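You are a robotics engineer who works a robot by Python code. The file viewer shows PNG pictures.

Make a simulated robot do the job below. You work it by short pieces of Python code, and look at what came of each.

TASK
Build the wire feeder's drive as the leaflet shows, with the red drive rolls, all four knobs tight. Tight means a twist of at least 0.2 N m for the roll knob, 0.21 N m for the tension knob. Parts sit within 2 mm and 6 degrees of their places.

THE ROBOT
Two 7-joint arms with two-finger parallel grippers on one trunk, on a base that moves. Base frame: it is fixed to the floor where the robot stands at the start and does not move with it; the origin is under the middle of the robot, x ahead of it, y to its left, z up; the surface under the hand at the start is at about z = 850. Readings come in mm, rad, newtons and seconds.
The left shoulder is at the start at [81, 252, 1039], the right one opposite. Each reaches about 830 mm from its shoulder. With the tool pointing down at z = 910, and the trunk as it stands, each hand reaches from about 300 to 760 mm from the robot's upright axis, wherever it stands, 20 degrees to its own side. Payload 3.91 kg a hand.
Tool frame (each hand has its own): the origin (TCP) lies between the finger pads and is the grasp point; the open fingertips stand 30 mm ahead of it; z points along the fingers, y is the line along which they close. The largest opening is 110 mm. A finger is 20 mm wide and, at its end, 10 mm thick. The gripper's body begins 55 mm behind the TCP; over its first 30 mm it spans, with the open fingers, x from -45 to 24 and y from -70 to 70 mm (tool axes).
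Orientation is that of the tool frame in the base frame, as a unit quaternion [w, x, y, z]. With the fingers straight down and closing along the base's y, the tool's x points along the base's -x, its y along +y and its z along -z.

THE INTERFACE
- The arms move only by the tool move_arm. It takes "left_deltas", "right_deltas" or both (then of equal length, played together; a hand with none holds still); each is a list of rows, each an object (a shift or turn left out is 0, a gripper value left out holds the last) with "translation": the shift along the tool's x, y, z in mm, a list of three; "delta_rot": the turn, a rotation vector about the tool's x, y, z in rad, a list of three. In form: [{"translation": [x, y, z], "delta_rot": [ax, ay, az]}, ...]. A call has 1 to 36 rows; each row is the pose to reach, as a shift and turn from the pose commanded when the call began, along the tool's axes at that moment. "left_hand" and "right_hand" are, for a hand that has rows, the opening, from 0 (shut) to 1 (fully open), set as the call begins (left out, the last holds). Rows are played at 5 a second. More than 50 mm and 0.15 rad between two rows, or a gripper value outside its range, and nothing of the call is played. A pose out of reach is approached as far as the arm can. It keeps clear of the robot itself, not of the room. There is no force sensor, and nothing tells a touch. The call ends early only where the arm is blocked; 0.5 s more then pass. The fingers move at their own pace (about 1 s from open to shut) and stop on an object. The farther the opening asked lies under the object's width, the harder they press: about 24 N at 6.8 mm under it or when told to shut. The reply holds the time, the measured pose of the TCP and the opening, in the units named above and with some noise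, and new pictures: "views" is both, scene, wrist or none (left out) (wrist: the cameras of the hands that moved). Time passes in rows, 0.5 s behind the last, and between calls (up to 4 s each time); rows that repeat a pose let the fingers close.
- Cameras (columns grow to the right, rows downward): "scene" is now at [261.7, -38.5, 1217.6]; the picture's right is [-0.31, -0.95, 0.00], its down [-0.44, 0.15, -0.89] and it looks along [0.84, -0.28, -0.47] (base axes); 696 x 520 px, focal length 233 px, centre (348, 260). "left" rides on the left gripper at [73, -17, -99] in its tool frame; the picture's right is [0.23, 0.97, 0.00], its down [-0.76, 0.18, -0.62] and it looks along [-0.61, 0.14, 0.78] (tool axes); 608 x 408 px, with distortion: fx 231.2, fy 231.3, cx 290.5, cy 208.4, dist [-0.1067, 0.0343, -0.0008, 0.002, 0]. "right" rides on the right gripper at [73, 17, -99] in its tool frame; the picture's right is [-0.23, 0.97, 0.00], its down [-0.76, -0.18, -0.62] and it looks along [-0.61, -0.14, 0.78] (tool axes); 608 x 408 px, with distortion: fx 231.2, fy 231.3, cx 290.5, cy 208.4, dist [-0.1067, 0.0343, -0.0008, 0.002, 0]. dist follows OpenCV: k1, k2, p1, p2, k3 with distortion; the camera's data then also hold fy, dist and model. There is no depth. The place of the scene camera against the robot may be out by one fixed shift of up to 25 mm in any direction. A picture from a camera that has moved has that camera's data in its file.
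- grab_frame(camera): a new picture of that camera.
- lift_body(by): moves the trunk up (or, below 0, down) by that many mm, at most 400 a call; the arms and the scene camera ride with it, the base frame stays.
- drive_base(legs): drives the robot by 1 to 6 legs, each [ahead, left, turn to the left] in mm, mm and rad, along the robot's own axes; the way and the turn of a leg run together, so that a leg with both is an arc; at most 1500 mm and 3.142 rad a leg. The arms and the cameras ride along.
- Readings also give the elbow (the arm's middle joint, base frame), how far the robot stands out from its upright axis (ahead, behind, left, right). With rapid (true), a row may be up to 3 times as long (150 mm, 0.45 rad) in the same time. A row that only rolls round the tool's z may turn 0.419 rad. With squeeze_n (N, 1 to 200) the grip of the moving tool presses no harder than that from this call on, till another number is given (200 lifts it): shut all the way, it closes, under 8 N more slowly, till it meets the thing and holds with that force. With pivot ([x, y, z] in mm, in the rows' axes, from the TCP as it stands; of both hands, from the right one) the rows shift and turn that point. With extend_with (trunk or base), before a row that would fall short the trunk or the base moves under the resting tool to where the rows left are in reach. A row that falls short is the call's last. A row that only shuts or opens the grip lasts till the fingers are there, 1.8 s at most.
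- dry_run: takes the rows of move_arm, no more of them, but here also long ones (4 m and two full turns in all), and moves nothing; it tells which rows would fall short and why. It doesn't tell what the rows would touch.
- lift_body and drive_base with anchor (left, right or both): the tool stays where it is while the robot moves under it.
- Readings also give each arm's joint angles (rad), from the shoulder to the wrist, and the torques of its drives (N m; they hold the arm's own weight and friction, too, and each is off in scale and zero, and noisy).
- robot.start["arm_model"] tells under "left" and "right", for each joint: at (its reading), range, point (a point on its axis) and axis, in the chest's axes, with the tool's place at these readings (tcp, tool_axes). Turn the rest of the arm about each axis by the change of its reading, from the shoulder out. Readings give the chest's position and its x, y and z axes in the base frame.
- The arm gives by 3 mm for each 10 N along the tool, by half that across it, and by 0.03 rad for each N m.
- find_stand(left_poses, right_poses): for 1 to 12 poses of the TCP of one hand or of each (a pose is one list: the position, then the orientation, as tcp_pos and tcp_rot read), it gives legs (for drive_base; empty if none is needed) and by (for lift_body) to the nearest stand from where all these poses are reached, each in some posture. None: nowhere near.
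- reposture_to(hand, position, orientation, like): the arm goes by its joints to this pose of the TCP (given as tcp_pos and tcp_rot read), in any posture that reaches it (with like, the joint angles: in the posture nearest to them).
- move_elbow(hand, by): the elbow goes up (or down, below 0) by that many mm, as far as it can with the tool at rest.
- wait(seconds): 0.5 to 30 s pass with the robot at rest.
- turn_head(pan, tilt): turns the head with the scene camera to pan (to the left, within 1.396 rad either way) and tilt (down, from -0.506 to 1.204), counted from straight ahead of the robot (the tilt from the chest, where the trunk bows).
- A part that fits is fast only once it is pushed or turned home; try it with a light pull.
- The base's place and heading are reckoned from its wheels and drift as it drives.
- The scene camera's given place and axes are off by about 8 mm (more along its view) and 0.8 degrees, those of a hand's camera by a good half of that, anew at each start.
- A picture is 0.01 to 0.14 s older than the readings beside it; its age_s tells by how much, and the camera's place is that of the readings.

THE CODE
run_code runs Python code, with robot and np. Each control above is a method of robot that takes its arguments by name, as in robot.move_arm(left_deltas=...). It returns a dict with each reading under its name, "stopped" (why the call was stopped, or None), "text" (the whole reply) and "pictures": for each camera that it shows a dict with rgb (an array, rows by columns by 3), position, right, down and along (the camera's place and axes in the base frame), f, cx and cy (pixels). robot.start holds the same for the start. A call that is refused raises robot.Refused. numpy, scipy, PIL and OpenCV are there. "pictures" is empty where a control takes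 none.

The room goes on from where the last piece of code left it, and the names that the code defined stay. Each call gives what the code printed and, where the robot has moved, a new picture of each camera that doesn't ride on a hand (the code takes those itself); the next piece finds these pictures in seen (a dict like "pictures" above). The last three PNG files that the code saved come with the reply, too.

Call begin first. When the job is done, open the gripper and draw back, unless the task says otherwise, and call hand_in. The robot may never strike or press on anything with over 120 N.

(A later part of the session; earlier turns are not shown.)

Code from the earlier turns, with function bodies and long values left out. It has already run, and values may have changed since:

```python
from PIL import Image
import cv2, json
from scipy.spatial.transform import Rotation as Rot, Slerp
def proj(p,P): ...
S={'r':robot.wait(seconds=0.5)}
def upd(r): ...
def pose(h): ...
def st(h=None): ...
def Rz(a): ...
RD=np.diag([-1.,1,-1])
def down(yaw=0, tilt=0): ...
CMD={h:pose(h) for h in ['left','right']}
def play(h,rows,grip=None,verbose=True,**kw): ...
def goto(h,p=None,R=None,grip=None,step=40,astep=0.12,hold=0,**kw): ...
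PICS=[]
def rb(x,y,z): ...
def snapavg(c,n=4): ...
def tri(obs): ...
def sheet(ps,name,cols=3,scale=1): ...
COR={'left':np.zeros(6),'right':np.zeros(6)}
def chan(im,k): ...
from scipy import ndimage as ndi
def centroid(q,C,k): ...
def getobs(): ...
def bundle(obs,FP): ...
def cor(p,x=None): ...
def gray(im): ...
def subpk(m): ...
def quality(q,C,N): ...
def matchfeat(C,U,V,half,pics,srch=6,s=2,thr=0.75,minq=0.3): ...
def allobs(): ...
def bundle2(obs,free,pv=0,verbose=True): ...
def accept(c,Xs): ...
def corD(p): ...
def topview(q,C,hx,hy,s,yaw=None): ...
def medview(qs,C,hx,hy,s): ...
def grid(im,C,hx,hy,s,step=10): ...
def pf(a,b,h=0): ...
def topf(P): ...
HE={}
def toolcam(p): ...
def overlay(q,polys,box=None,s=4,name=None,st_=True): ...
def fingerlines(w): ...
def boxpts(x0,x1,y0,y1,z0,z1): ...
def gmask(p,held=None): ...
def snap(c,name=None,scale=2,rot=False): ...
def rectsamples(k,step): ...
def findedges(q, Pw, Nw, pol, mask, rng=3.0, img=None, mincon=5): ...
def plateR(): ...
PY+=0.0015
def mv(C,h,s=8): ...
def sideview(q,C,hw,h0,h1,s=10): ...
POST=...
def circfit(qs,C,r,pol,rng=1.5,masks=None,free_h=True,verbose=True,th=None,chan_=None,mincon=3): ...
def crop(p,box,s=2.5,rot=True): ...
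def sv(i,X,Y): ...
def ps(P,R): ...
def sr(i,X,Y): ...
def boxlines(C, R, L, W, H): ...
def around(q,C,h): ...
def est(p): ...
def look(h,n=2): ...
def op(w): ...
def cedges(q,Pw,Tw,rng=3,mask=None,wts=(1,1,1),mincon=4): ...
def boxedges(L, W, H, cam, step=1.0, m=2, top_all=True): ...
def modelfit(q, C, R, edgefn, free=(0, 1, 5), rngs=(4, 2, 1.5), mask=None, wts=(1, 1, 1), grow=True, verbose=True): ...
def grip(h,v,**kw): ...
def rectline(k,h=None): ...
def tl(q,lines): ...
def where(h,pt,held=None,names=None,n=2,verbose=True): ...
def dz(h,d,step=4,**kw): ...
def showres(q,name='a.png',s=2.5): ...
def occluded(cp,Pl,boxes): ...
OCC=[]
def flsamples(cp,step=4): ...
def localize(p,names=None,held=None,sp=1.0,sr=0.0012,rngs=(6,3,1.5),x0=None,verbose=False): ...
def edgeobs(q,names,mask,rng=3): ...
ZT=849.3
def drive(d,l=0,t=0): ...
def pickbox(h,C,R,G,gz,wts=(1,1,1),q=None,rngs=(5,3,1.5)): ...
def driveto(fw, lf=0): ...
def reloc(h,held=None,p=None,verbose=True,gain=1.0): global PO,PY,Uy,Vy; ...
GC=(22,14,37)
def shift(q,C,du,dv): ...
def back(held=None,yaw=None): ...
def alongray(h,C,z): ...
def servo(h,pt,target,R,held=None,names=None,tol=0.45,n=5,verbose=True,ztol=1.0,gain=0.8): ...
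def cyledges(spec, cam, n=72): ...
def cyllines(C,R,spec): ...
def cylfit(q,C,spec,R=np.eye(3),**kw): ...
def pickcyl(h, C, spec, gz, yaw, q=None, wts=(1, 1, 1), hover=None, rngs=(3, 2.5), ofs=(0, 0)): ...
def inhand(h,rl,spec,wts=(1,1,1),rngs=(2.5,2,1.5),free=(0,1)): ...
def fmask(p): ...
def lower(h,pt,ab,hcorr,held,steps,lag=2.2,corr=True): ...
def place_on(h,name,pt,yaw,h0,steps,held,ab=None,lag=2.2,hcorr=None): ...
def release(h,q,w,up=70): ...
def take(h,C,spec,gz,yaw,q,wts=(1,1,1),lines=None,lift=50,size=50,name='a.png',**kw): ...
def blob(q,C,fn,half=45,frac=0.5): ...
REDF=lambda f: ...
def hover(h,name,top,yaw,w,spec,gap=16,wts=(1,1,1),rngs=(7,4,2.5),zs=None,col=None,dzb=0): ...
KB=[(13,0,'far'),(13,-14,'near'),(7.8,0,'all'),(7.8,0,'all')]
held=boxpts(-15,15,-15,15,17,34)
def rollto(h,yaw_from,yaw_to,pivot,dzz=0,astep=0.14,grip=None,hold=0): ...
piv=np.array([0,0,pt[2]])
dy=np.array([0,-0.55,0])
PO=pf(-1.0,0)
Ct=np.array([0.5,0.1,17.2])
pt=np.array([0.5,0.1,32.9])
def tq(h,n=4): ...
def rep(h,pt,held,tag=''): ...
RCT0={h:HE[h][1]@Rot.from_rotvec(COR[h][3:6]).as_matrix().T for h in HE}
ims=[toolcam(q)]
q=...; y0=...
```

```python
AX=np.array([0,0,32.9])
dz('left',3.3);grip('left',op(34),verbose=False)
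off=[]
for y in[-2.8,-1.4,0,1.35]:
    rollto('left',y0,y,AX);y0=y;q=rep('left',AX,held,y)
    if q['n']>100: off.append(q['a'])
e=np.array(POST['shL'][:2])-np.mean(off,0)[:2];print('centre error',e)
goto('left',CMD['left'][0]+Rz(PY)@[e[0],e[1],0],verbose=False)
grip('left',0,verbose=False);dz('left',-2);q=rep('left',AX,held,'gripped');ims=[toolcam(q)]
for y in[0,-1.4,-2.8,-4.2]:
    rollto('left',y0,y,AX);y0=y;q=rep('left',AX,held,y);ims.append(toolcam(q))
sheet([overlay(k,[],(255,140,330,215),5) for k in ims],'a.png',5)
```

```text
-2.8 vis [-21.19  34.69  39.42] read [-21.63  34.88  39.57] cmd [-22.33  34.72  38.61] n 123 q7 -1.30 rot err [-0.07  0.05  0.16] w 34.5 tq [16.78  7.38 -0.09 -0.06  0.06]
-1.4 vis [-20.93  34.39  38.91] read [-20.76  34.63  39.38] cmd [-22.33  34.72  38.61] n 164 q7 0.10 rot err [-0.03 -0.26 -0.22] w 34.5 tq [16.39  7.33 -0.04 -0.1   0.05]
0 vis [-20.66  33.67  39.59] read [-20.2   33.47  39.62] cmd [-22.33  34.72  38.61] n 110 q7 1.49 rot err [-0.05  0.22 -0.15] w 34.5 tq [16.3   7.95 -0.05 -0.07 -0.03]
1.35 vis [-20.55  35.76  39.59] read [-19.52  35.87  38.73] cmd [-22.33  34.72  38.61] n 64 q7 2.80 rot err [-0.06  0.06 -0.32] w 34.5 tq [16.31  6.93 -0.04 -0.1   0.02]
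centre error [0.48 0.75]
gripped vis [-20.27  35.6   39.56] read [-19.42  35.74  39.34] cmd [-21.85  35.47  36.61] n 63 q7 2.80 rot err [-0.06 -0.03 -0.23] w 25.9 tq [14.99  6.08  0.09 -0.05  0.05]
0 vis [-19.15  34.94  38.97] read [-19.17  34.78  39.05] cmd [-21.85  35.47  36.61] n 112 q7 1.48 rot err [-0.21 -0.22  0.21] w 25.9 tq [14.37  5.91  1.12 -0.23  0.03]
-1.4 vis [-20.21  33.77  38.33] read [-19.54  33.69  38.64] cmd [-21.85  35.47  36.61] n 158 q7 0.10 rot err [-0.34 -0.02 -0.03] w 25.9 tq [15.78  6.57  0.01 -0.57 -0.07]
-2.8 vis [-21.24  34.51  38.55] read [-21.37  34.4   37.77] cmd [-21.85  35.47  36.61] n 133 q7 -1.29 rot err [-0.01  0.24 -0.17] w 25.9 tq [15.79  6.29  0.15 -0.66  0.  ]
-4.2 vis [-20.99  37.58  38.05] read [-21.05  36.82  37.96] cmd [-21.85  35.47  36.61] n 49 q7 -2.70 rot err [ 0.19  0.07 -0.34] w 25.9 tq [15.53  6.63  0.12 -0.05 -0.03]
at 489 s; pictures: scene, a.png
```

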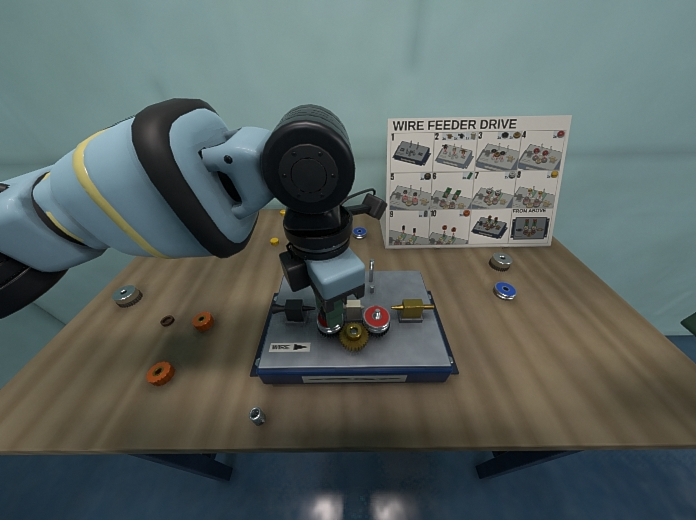

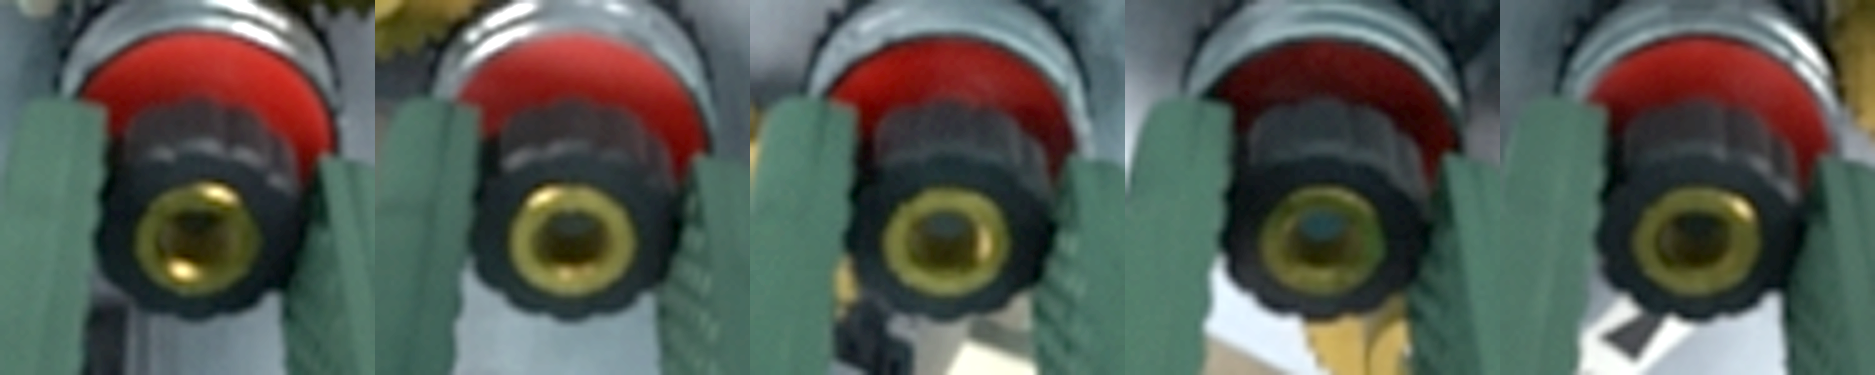

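```python
YAWS={'cur':y0}
def ringpivot(h,htop,r=7.8,wts=(1,1,0.0),guess=(0,0)):
    p=look(h,2);zt=p['T'][0][2]-PO[2]-htop
    qt=toolcam(p);C=cylfit(qt,np.array([guess[0],guess[1],zt]),[(r,0,'all'),(r,0,'all')],R=RD,wts=wts,rngs=(4,2.5,1.5),verbose=False)
    return qt,C
def stroke(h,post,hbot,H,wopen,tip=3.5,ymax=1.35,ymin=-4.25,tstop=0.13,seg=0.42,lift=0,rr=7.8,press=1.5):
    # open, turn back, regrip with the fingertips 'tip' over the knob's underside, turn clockwise till the torque rises
    a,b=POST[post][:2];ax=np.array([0,0,30.]);y=YAWS['cur']
    q=look(h,1);zoff=q['T'][0][2]-CMD[h][0][2]
    if abs(zoff-YAWS.get('zoff',0))>0.8: dz(h,zoff-YAWS.get('zoff',0))
    grip(h,op(wopen),verbose=False)
    if lift: dz(h,lift)
    rollto(h,y,0,ax);q=where(h,ax,held,verbose=False);e0=np.array([a,b])-q['a'][:2] if q['n']>80 else np.zeros(2)
    YAWS['zoff']=q['a'][2]-q['c'][2];hc=q['a'][2]
    rollto(h,0,ymax,ax);y=ymax
    goto(h,CMD[h][0]+Rz(PY)@np.r_[np.clip(0.5*e0,-1,1),0]+[0,0,hbot+tip-hc],verbose=False)
    t0=tq(h,3)[6];grip(h,0,verbose=False)
    qt,C=ringpivot(h,hbot+H,rr);piv=np.array([np.clip(C[0],-2,2),0,30.]);ims=[qt];dz(h,-press)
    z0=look(h,1)['T'][0][2];ts=[]
    while y>ymin+1e-6:
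        y2=max(ymin,y-seg);r=rollto(h,y,y2,piv,dzz=-(y-y2)*0.2);y=y2;t=r[h+'_joint torques'][6]-t0
        if abs(t)>tstop*0.8: t=tq(h,4)[6]-t0
        ts.append(t)
        if abs(t)>tstop or r['stopped']: break
    YAWS.update(cur=y,t0=t0,piv=piv);k=look(h,2);ims.append(toolcam(k))
    print('stroke: ring',C,'e0',e0,'w',r[h+'_gripper_width'],'turned %.2f'%(ymax-y),'sank %.1f'%(z0-k['T'][0][2]),'tip h %.1f'%(k['T'][0][2]-PO[2]-30),'t0 %.2f'%t0,'tq',np.array(ts))
    return ymax-y,ts[-1],ims
hb=37.1;IM=[];YAWS['zoff']=0.8
for i in range(4):
    ang,t,ims=stroke('left','shL',hb,15.7,33,tip=4.0);hb-=ang/6.283*1.4;IM+=ims;print('hb',hb)
    if abs(t)>0.13: break
sheet([overlay(k,[],(255,140,330,215),4) for k in IM],'a.png',4)
```

```text
stroke: ring [ 0.16  0.09 18.27] e0 [-0.19 -0.21] w 25.5 turned 5.60 sank 1.6 tip h 39.5 t0 0.06 tq [-0.04 -0.05 -0.07 -0.06 -0.03 -0.02 -0.04 -0.05 -0.08 -0.1  -0.1  -0.05 -0.    0.  ]
hb 35.85218844501035
stroke: ring [ 0.45  0.1  17.48] e0 [-0.12 -0.31] w 25.4 turned 5.60 sank 1.4 tip h 37.6 t0 0.02 tq [-0.08 -0.02 -0.09 -0.04 -0.04 -0.06 -0.01 -0.08  0.03  0.    0.08 -0.05 -0.03  0.05]
hb 34.604376890020696
stroke: ring [-0.69  0.1  18.92] e0 [1.22 0.38] w 25.3 turned 5.04 sank 1.8 tip h 37.5 t0 0.08 tq [ 0.   -0.06 -0.05 -0.07 -0.01 -0.04 -0.03 -0.1  -0.1  -0.12 -0.04 -0.19]
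hb 33.48134649053001
at 588 s; pictures: scene, a.png
```

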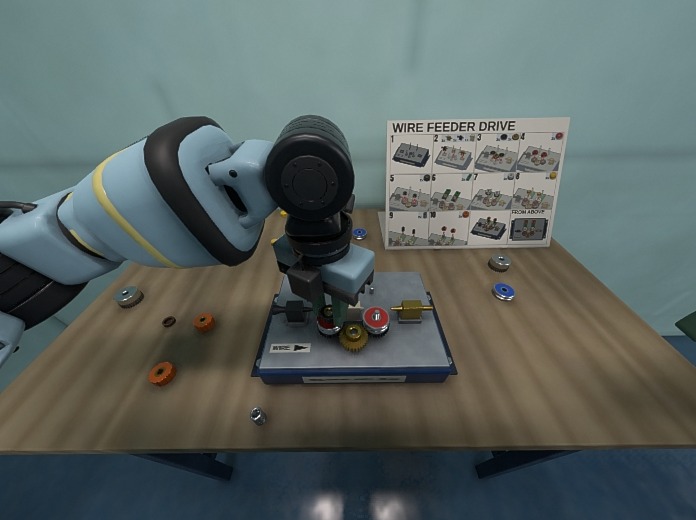

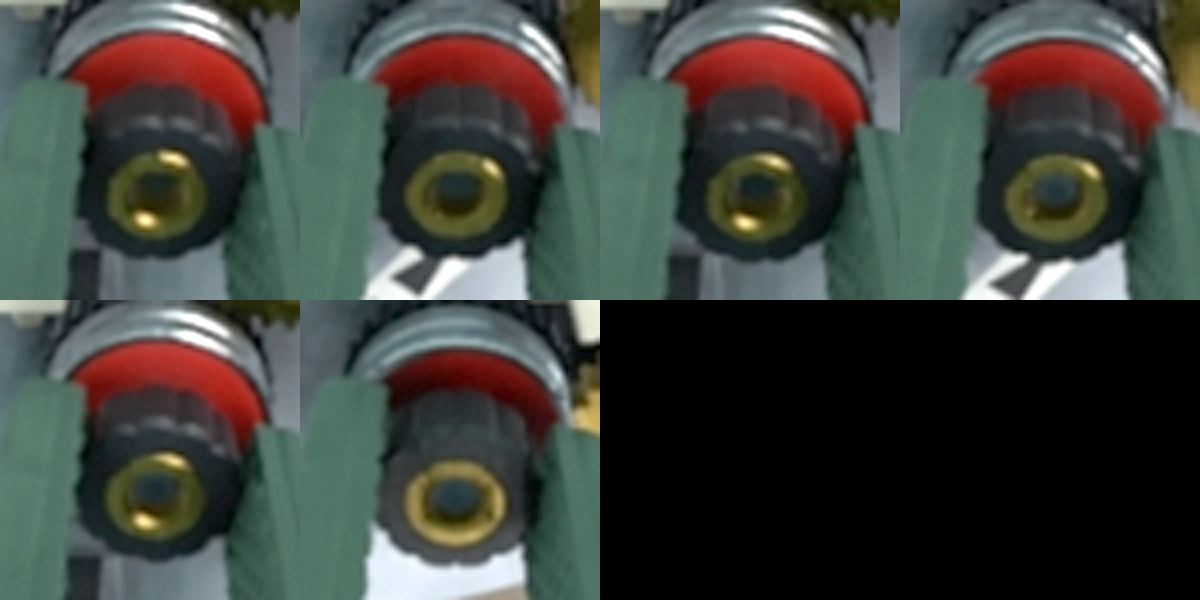

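```python
def knobangle(qt,C,r0,r1,n):
    # phase of the flutes in the tool frame, from the rim's picture
    th=np.linspace(0,2*np.pi,360,endpoint=False);g=np.asarray(qt['rgb']).astype(np.float32).mean(2);pr=0
    for r in np.linspace(r0,r1,4):
        uv=proj(qt,C+np.c_[r*np.cos(th),r*np.sin(th),0*th]);pr=pr+ndi.map_coordinates(g,[uv[:,1],uv[:,0]],order=1)
    return th,pr
def tighten(h,goal=0.33,step=0.05,nmax=10,ymin=-4.45):
    y=YAWS['cur'];ims=[]
    for i in range(nmax):
        if y-step<ymin: print('range end');break
        r=rollto(h,y,y-step,YAWS['piv']);y-=step;T=tq(h,6);p=snapavg(h,2);ims.append(toolcam(cor(p)))
        ye=Rot.from_matrix(p['Rw']@RCT0[h].T@CMD[h][1].T).as_rotvec()
        print('y %.2f tq7 %.3f'%(y,T[6]-TZ[h]),'yaw lag %.2f deg'%np.degrees(ye[2]),'q7',r[h+'_joint angles'][6],'w',r[h+'_gripper_width'],r['stopped'])
        if abs(T[6]-TZ[h])>goal: break
    YAWS['cur']=y;return ims
TZ={'left':0.055,'right':-0.14}
print(tq('left',8))
ims=tighten('left')
sheet([overlay(k,[],(255,140,330,215),4) for k in ims],'a.png',5)
```

```text
[15.8   1.21  6.39 -0.31  0.06 -0.7  -0.02]
y -3.74 tq7 -0.117 yaw lag 0.35 deg q7 -2.217 w 25.5 None
y -3.79 tq7 -0.147 yaw lag 0.28 deg q7 -2.265 w 25.5 None
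y -3.84 tq7 -0.123 yaw lag -0.03 deg q7 -2.318 w 25.5 None
y -3.89 tq7 -0.127 yaw lag 0.33 deg q7 -2.367 w 25.5 None
y -3.94 tq7 -0.137 yaw lag 0.18 deg q7 -2.417 w 25.5 None
y -3.99 tq7 -0.188 yaw lag 0.37 deg q7 -2.461 w 25.5 None
y -4.04 tq7 -0.128 yaw lag 0.03 deg q7 -2.519 w 25.5 None
y -4.09 tq7 -0.152 yaw lag -0.08 deg q7 -2.562 w 25.5 None
y -4.14 tq7 -0.140 yaw lag 0.24 deg q7 -2.615 w 25.5 None
y -4.19 tq7 -0.150 yaw lag 0.18 deg q7 -2.663 w 25.5 None
at 632 s; pictures: scene, a.png
```

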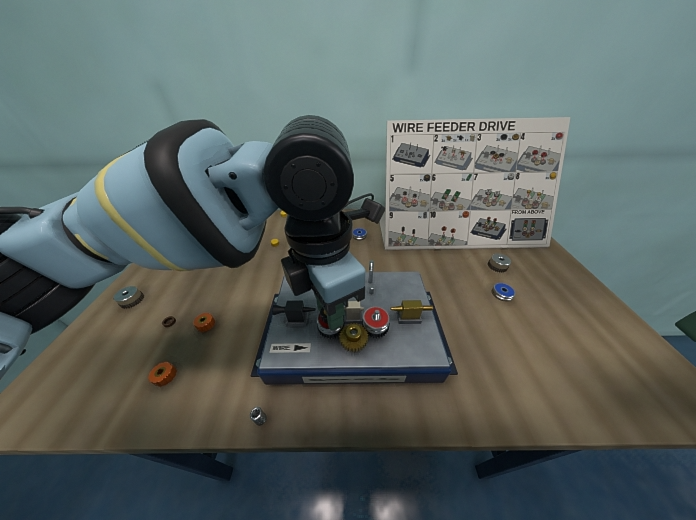

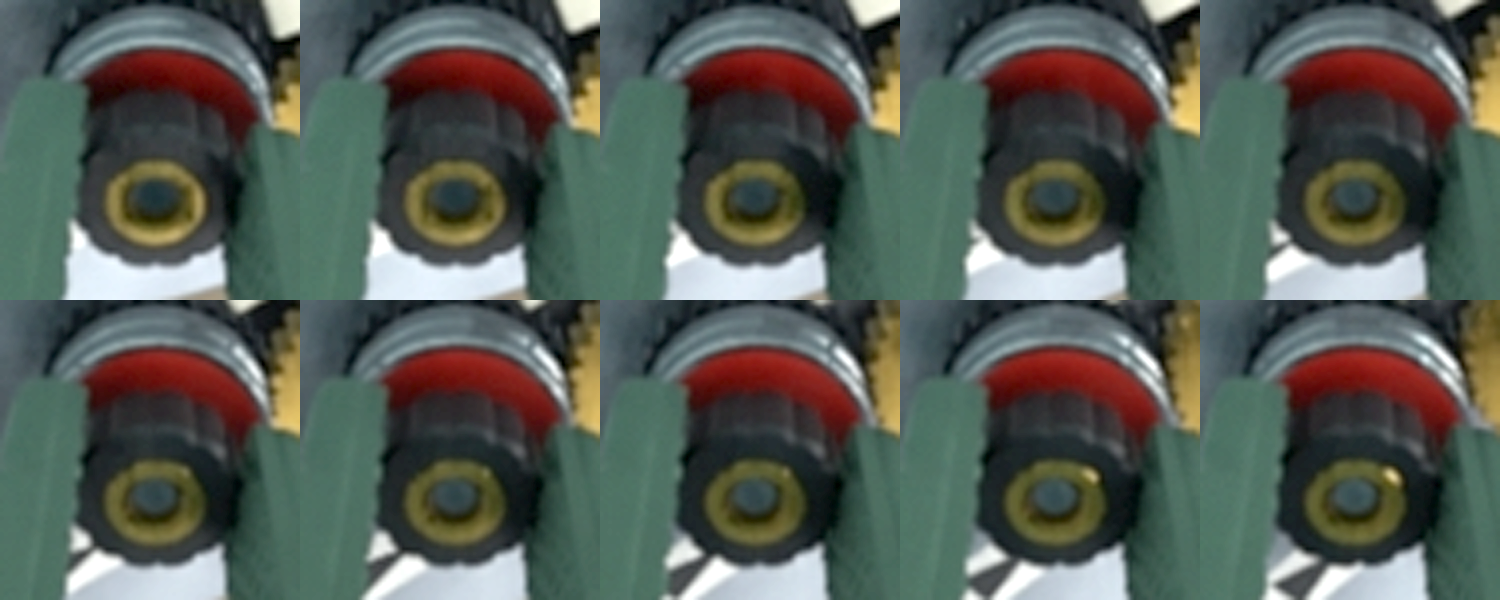

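```python
ang,t,ims=stroke('left','shL',33.4,15.7,33,tip=4.5,tstop=0.24,seg=0.2)
sheet([overlay(k,[],(255,140,330,215),4) for k in ims],'a.png',5);print(tq('left',8))
```

```text
stroke: ring [-0.66  0.19 19.49] e0 [-0.65 -0.01] w 25.5 turned 5.60 sank 2.6 tip h 36.0 t0 0.05 tq [-0.07 -0.2  -0.16 -0.19 -0.14 -0.13 -0.2  -0.17 -0.22 -0.15 -0.09 -0.17 -0.15 -0.18 -0.21 -0.18 -0.11 -0.15 -0.18 -0.09 -0.15 -0.13 -0.19 -0.16 -0.15 -0.17
 -0.06 -0.1 ]
[16.98  0.3   7.76 -1.06 -0.19 -0.07  0.1 ]
at 716 s; pictures: scene, a.png
```

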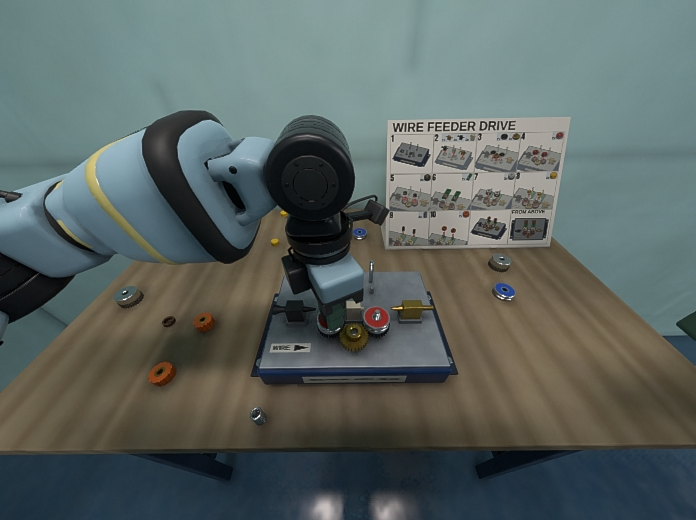

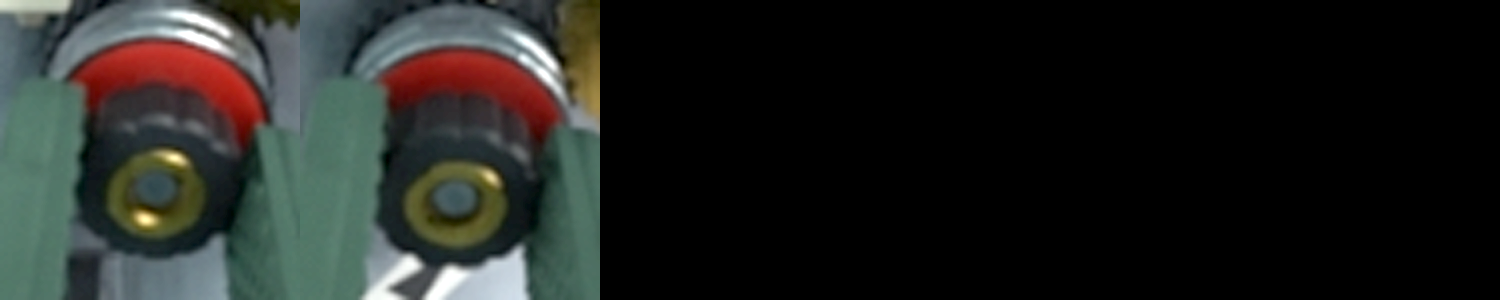

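```python
def unwrap(qt,C,r,z0,z1,a=75,s=6):
    th=np.radians(np.arange(-a,a+.1,1/2.));zs=np.arange(z0,z1,1/s)
    T,Z=np.meshgrid(th+np.arctan2(qt['position'][1],qt['position'][0]),zs)
    uv=proj(qt,np.c_[C[0]+r*np.cos(T).ravel(),C[1]+r*np.sin(T).ravel(),C[2]+Z.ravel()]).astype(np.float32)
    return cv2.remap(np.asarray(qt['rgb']),uv[:,0].reshape(T.shape),uv[:,1].reshape(T.shape),cv2.INTER_CUBIC)
def topring(qt,C,r0,r1,s=10):
    th=np.radians(np.arange(-180,180,.5));T,Rr=np.meshgrid(th,np.arange(r0,r1,1/s))
    uv=proj(qt,np.c_[C[0]+(Rr*np.cos(T)).ravel(),C[1]+(Rr*np.sin(T)).ravel(),C[2]+0*T.ravel()]).astype(np.float32)
    return cv2.remap(np.asarray(qt['rgb']),uv[:,0].reshape(T.shape),uv[:,1].reshape(T.shape),cv2.INTER_CUBIC)
h='left';ax=np.array([0,0,30.])
grip(h,op(33),verbose=False);dz(h,2.5);rollto(h,YAWS['cur'],0.2,ax);y=0.2
q=where(h,ax,held);e=np.array([-20.45,35,36.5])-q['a'];goto(h,CMD[h][0]+Rz(PY)@e,verbose=False);q=where(h,ax,held)
print('free',tq(h,6));grip(h,0,verbose=False);print('gripped',tq(h,4))
qt,C=ringpivot(h,49.1);print(C);piv=np.array([C[0],0,30]);rows=[]
for i in range(9):
    if i: 
        r=rollto(h,y,y-0.1,piv);y-=0.1
        print(i,r['left_joint torques'][6],[upd(robot.wait(seconds=0.5))['left_joint torques'][6] for k in range(4)],r['left_joint angles'][6],r['left_gripper_width'])
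    qt,C=ringpivot(h,49.1)
    rows.append(np.hstack([unwrap(qt,C,13,-2,8)[:60],topring(qt,C,9.5,15.5)[:60]]))
YAWS.update(cur=y,piv=piv)
Image.fromarray((255*(np.clip(np.vstack(rows)/110.,0,1))**0.7).astype(np.uint8)).resize((1532,810)).save('a.png')
```

```text
vis [-19.54  35.5   39.9 ] read [-19.17  35.23  39.46] cmd [-21.19  35.47  37.62] w 33.3 tq [15.85, 0.55, 7.49, -2.11, 0.03, -0.05, -0.02]
 vis [-19.59  35.26  38.45] read [-19.16  34.84  38.33] cmd [-22.1   34.98  34.21] w 33.2 tq [14.19, 0.51, 6.21, -1.38, 0.08, 0.05, 0.08]
free [14.77  0.22  6.25 -1.69  0.04  0.05  0.05]
gripped [15.07  0.1   6.11 -1.63  0.03 -0.07  0.07]
[ 0.06  0.03 19.03]
1 0.03 [-0.05, -0.02, -0.01, -0.1] 1.567 26.1
2 -0.09 [-0.07, -0.09, -0.02, -0.07] 1.475 25.8
3 -0.26 [-0.19, -0.09, -0.12, -0.03] 1.382 25.7
4 -0.36 [-0.2, -0.17, -0.07, -0.14] 1.29 25.5
5 -0.21 [-0.16, -0.17, -0.15, -0.06] 1.187 25.8
6 -0.18 [-0.17, -0.14, -0.03, -0.12] 1.089 26.1
7 -0.12 [-0.11, -0.07, -0.09, -0.14] 0.986 26.0
8 -0.06 [-0.09, -0.12, -0.05, -0.12] 0.89 25.5
at 758 s; pictures: scene, a.png
```

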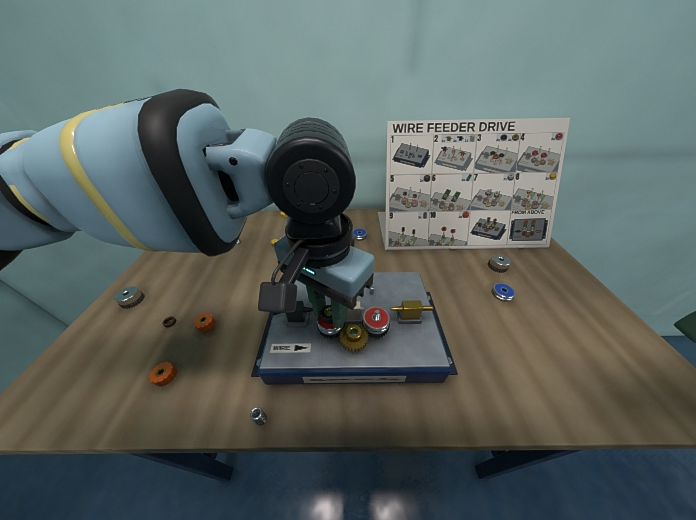

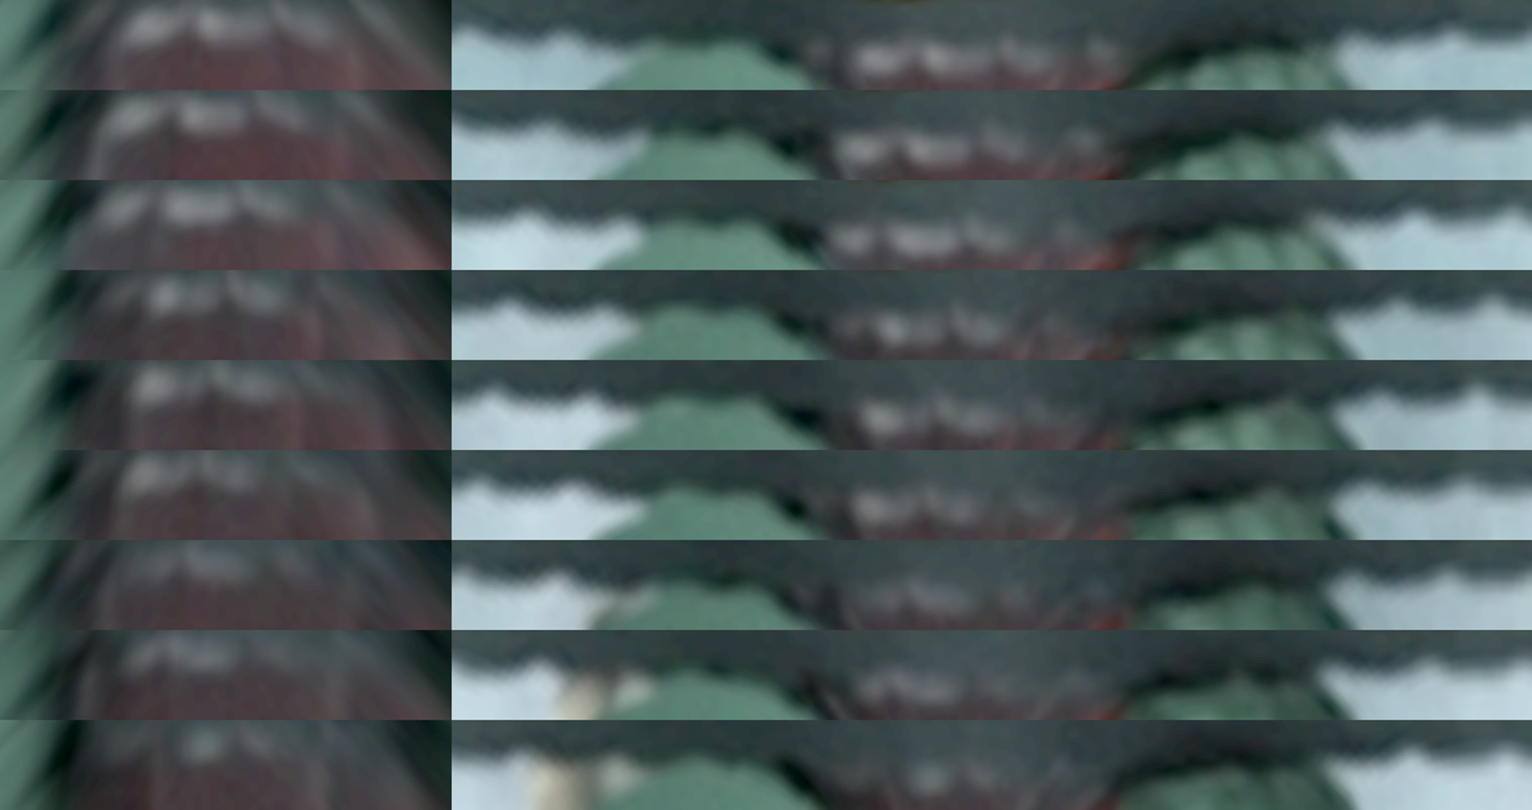

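```python
dz('left',1);grip('left',op(31),verbose=False);dz('left',30,step=8);dz('left',30,step=20)
rollto('left',YAWS['cur'],0,ax)
OCC.append(([-34,21,33],[-7,49,50]))
goto('left',pf(-85,20,78),down(PY,0.55),grip=op(110))
q=localize(snapavg('left',3),verbose=True)
def cyl(name,r,h0,h1): return cyllines(pf(*POST[name][:2],0),np.eye(3),[(r,h0,0),(r,h1,0)])
L=cyl('shL',13,33.4,49)+cyl('shL',20,19.4,33.4)+cyl('shR',20,19.4,33.4)+boxlines(pf(0,0,37.3),Rz(PY+np.pi/2),*GC)[:1]
a=overlay(q,L,(200,110,390,230),8);b=overlay(q,[],(200,110,390,230),8);sheet([a[::-1,::-1],b[::-1,::-1]],'a.png',1)
```

```text
left at [ 278.6 -335.4  983.6] err [2.29 0.05 1.3 ] aerr 0.006 w 109.8 t 763.7
loc 276 n 124 / 155 mad 0.13 vis-read [-0.81  0.32  0.47] drot [ 0.01 -0.03 -0.07]
at 764 s; pictures: scene, a.png
```

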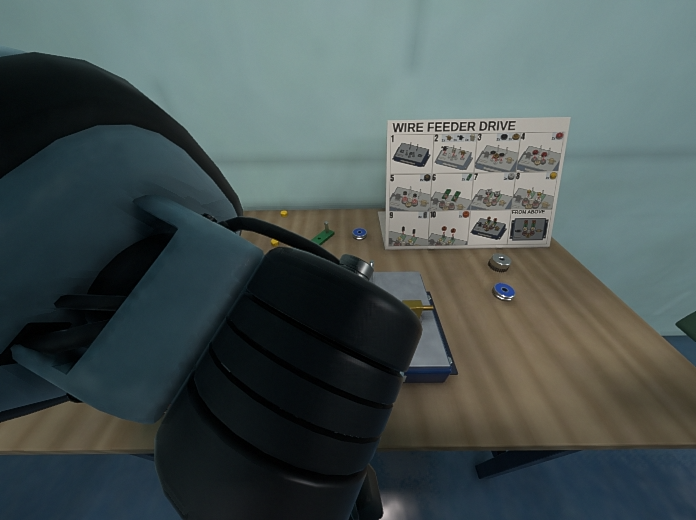

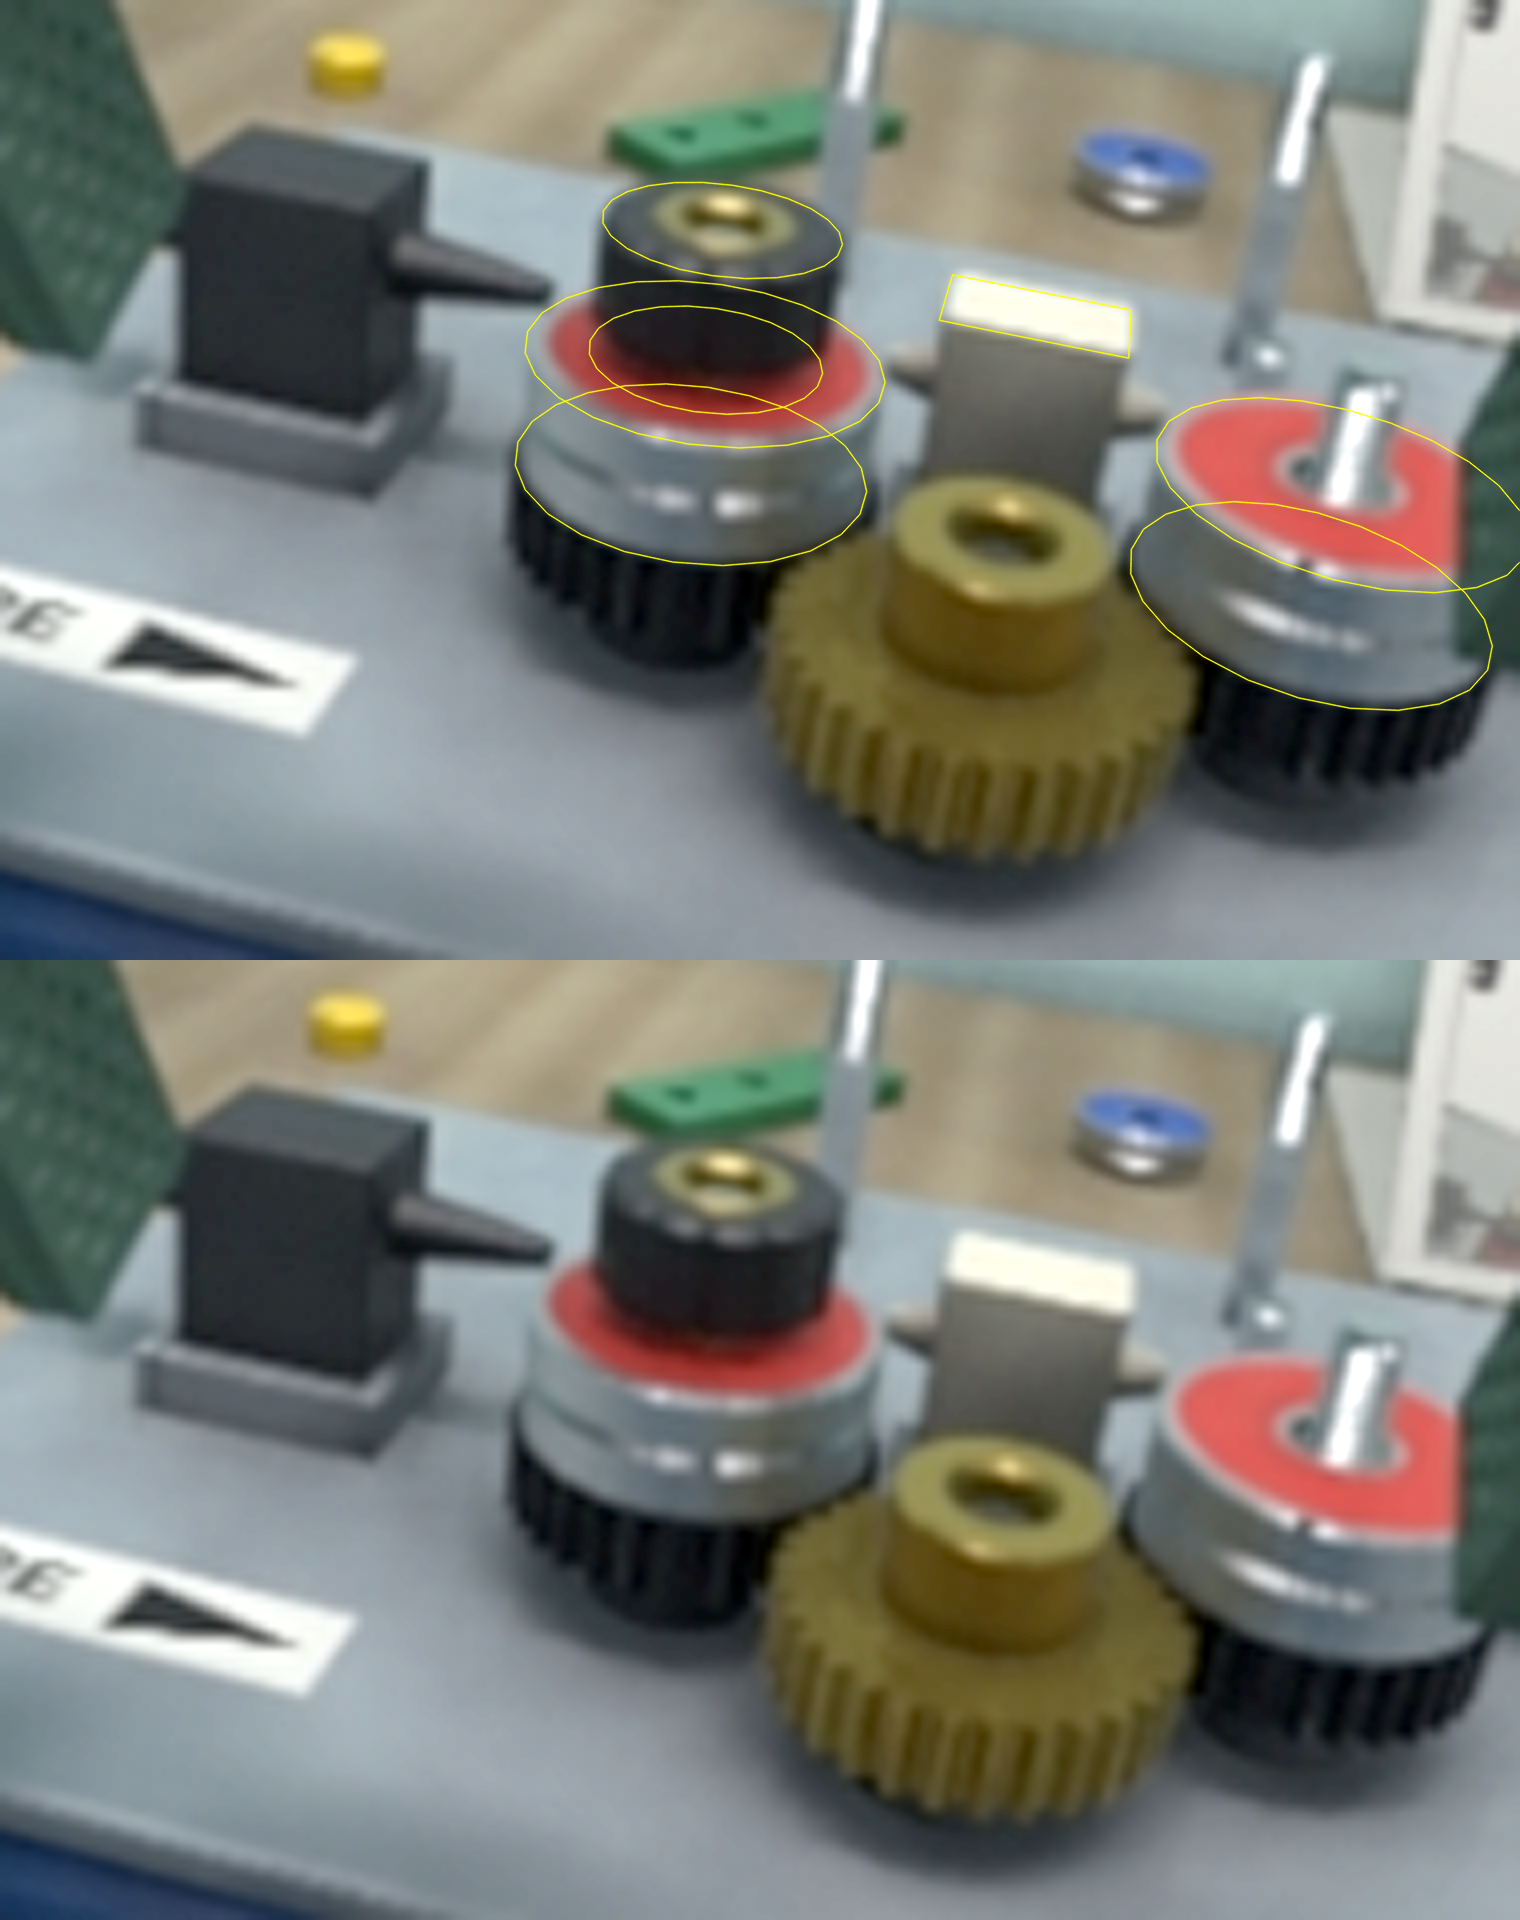

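```python
goto('left',pf(-40,60,130),down(PY,0.1))
goto('left',rb(470,280,1030),down(PY))
driveto(185,60)
KB=[(13,-0.8,'far'),(12.8,-14,'near'),(7.8,0,'all'),(7.8,0,'all')]
BRASS=lambda f:(f[...,0]+f[...,1]-2*f[...,2])/(f.sum(2)+30)
q,C=hover('left','knobB2',15.7,PY,44,KB,wts=(1,1,0.3),zs=990,rngs=(9,5,2.5));st('left')
overlay(q,cyllines(C,np.eye(3),KB),around(q,C,50),6,'a.png');
```

```text
left at [ 328.  -302.1 1037.4] err [1.44 0.18 3.1 ] aerr 0.008 w 109.8 t 765.5
left at [ 401.6 -101.4 1030.8] err [0.71 1.61 0.8 ] aerr 0.007 w 109.8 t 767.1
base [82.5, -274.5, -0.155] None []
fit [759.88  67.91 865.  ] yaw 0.000 mad 0.65 n 99 bias 0.65
shift from map [-1.66 -0.12  0.  ]
left [761.7, 67.3, 910.3] [0.001, 0.073, 0.997, -0.001] w 44.8 q [2.18, 0.862, -1.607, 1.105, 1.604, -1.595, 0.251] elb [467.9, 157.9, 1091.9]
t 773.5 base [82.8, -274.5, -0.155] stopped None
at 773 s; pictures: scene, a.png
```

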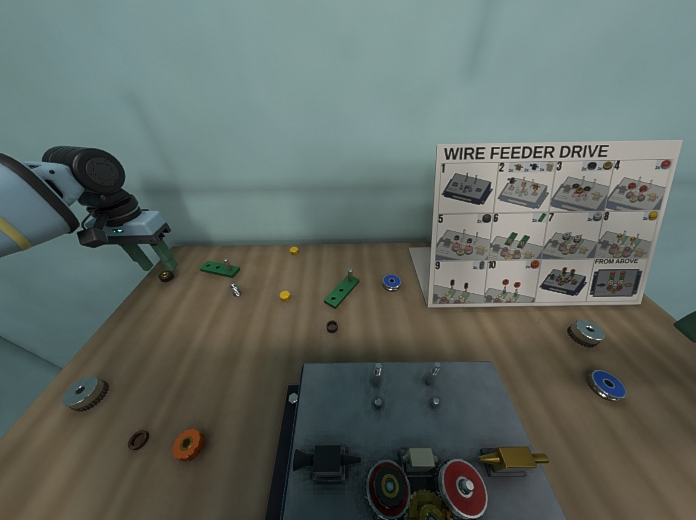

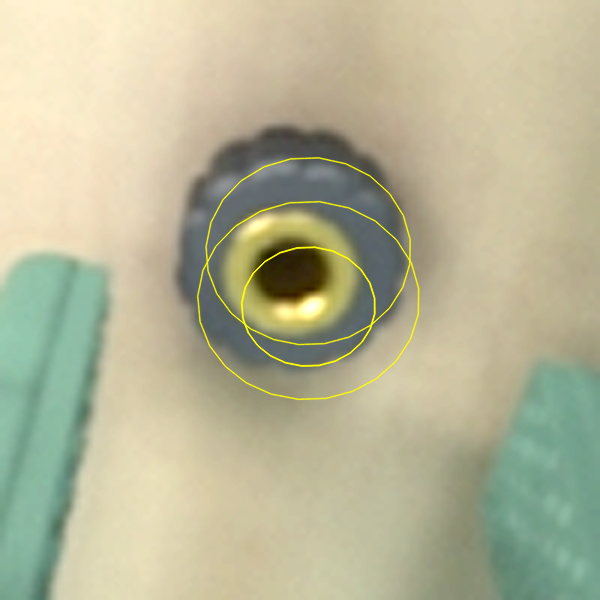

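```python
C=shift(q,C,-3.0,-5.7)
Ct=take('left',C,KB,ZT+33,PY,q,wts=(1,1,0.3),size=40)
if Ct is not None:
    held=boxpts(-15,15,-15,15,16,34);pt=Ct+[0,0,15.7]
    dz('left',60,step=30);back(held)
    goto('left',pf(-20,0,110),down(PY-1.2),verbose=False);reloc('left',held,gain=0.5)
    q=place_on('left','shR',pt,PY,51,[2,2,2,2,2,2,2,2,2],held,hcorr=47.5,lag=1.8);st('left')
```

```text
fit [755.02  65.1  865.  ] yaw 0.000 mad 0.22 n 143 bias -0.11
in tool [-0.34  0.38 17.37] tip z over table 3.1
left at [754.9  63.9 882.5] err [-0.02 -1.55 -0.47] aerr 0.004 w 26.0 t 776.6
fit [-0.36  0.11 17.37] yaw 3.142 mad 0.17 n 119 bias -0.29
base [-108.2, -299.8, -0.156] None []
reloc shift [-1.51 -1.21 -0.7 ] rot [-0.1   0.02 -0.08] n 221 / 236 mad 0.09
reloc shift [ 0.25 -1.01 -0.54] rot [ 0.16  0.13 -0.05] n 162 / 163 mad 0.10
 servo e [-0.91  0.45 -2.44] rot [-0.06  0.23  0.24] n 142 / 161 vis-read [ 0.14 -0.42 -0.35]
 servo e [ 0.2 -0.  -0.9] rot [-0.07  0.2   0.3 ] n 136 / 159 vis-read [ 0.31 -0.68 -0.28]
 at [-20.73 -35.15  50.1 ] lag 0.2 tq 17.01 7.91 -0.01 -0.09 0.03
 at [-20.6  -35.03  47.86] lag -0.1 tq 17.33 7.75 -0.03 -0.12 0.1
 at [-20.6  -35.01  45.89] lag -0.0 tq 16.42 7.6 -0.02 0.0 0.04
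 at [-20.46 -34.89  43.6 ] lag -0.3 tq 17.0 7.35 0.0 -0.17 0.1
 at [-20.48 -35.05  41.17] lag -0.8 tq 17.44 7.75 0.01 -0.05 0.05
 at [-19.97 -35.04  39.34] lag -0.6 tq 17.14 8.03 0.05 -0.07 0.04
 at [-19.95 -35.01  39.31] lag 1.4 tq 16.22 7.13 0.61 -0.11 0.01
 at [-20.04 -35.07  39.42] lag 3.5 tq 13.65 4.36 0.13 -0.42 0.07
left [330.7, -400.3, 977.1] [0.002, 0.075, 0.997, 0.0] w 25.9 q [2.316, 0.157, -1.545, 1.662, 1.773, -1.609, 1.517] elb [331.0, -92.1, 1147.8]
t 803.0 base [-108.6, -299.9, -0.156] stopped None
at 803 s; pictures: scene, a.png
```

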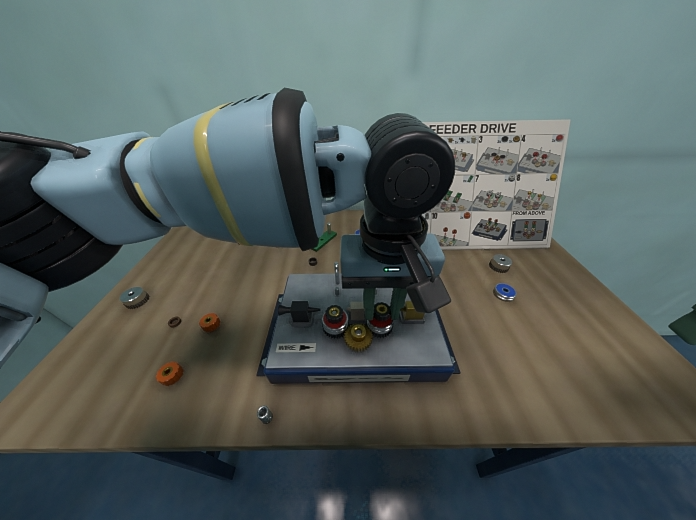

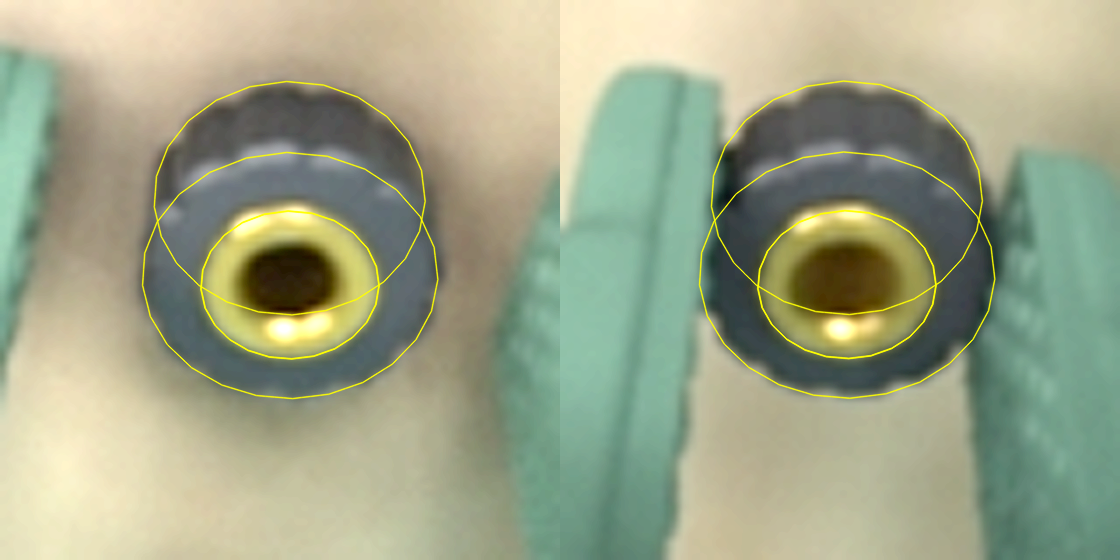

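```python
def stroke(h,post,hbot,H,wopen,tip=4.0,ymax=1.3,ymin=-4.25,tstop=0.22,seg=0.42,hsafe=40.0,rr=7.8,press=1.5,wts=(1,1,0),regrip=True,piv=None):
    a,b=POST[post][:2];ax=np.array([0,0,30.]);y=YAWS['cur']
    if regrip:
        q=look(h,1);zoff=q['T'][0][2]-CMD[h][0][2]
        if abs(zoff-YAWS['zoff'])>0.8: dz(h,zoff-YAWS['zoff'])
        grip(h,op(wopen),verbose=False)
        hc=q['T'][0][2]-PO[2]-30;hs=max(hsafe,hbot+tip)
        if hc<hs: dz(h,hs-hc)
        rollto(h,y,-0.6,ax);q=where(h,ax,held,verbose=False);e0=np.array([a,b])-q['a'][:2] if q['n']>80 else np.zeros(2)
        YAWS['zoff']=q['a'][2]-q['c'][2];hc=q['a'][2]
        rollto(h,-0.6,ymax,ax);y=ymax
        goto(h,CMD[h][0]+Rz(PY)@np.r_[np.clip(0.5*e0,-1,1),0]+[0,0,hbot+tip-hc],verbose=False)
        grip(h,0,verbose=False)
        qt,C=ringpivot(h,hbot+H,rr,wts);piv=np.array([np.clip(C[0],-2,2),0,30.]);dz(h,-press)
    else:
        qt,C=ringpivot(h,hbot+H,rr,wts);e0=0
    ims=[qt];y1=y;z0=look(h,1)['T'][0][2];ts=[]
    while y>ymin+1e-6:
        y2=max(ymin,y-seg);r=rollto(h,y,y2,piv,dzz=-(y-y2)*0.2);y=y2;t=r[h+'_joint torques'][6]-TZ[h];ts.append(t)
        if abs(t)>tstop or r['stopped']: break
    YAWS.update(cur=y,piv=piv);k=look(h,2);ims.append(toolcam(k))
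    print('stroke: ring',C,'e0',e0,'w',r[h+'_gripper_width'],'turned %.2f'%(y1-y),'sank %.1f'%(z0-k['T'][0][2]),'tip h %.1f'%(k['T'][0][2]-PO[2]-30),'tq',np.array(ts))
    return y1-y,ts[-1],ims
YAWS.update(cur=0,zoff=q['a'][2]-q['c'][2]-q['lag']);dz('left',1.0)
hb=39.35;IM=[];tot=0
for i in range(6):
    ang,t,ims=stroke('left','shR',hb,15.7,33,tip=4.5,regrip=i>0,piv=np.array([0.1,0,30.]));hb-=ang/6.283*1.27;tot+=ang;IM+=ims;print('hb %.1f total %.1f'%(hb,tot))
    if abs(t)>0.22: break
sheet([overlay(k,[],(255,140,330,215),3) for k in IM],'a.png',6)
```

```text
stroke: ring [-0.49  0.06 17.71] e0 0 w 25.3 turned 4.25 sank 2.2 tip h 40.6 tq [-0.07 -0.04 -0.04 -0.04 -0.07 -0.06 -0.   -0.07 -0.07 -0.1  -0.01]
hb 38.5 total 4.2
stroke: ring [ 0.3   0.12 19.47] e0 [0.7  0.48] w 25.9 turned 5.55 sank 1.0 tip h 42.6 tq [-0.08 -0.01 -0.04  0.02 -0.04 -0.01 -0.04 -0.06 -0.07 -0.1  -0.08 -0.07 -0.06 -0.07]
hb 37.4 total 9.8
stroke: ring [ 1.35 -0.09 18.77] e0 [0.91 0.23] w 25.5 turned 5.55 sank 1.2 tip h 40.6 tq [-0.07 -0.03 -0.   -0.03 -0.08 -0.01 -0.06 -0.01 -0.06 -0.03 -0.   -0.04 -0.1  -0.12]
hb 36.2 total 15.4
stroke: ring [ 1.26  0.02 20.11] e0 [ 2.14 -0.1 ] w 25.4 turned 5.55 sank 1.4 tip h 40.6 tq [-0.07  0.    0.   -0.01 -0.03 -0.06 -0.04 -0.01 -0.04 -0.11 -0.01 -0.04 -0.04 -0.03]
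hb 35.1 total 20.9
stroke: ring [ 0.46 -0.05 18.96] e0 [0.72 0.23] w 25.7 turned 5.04 sank 0.3 tip h 39.4 tq [-0.07 -0.07 -0.   -0.01 -0.04 -0.04 -0.07  0.   -0.06 -0.14 -0.21 -0.26]
hb 34.1 total 25.9
at 924 s; pictures: scene, a.png
```

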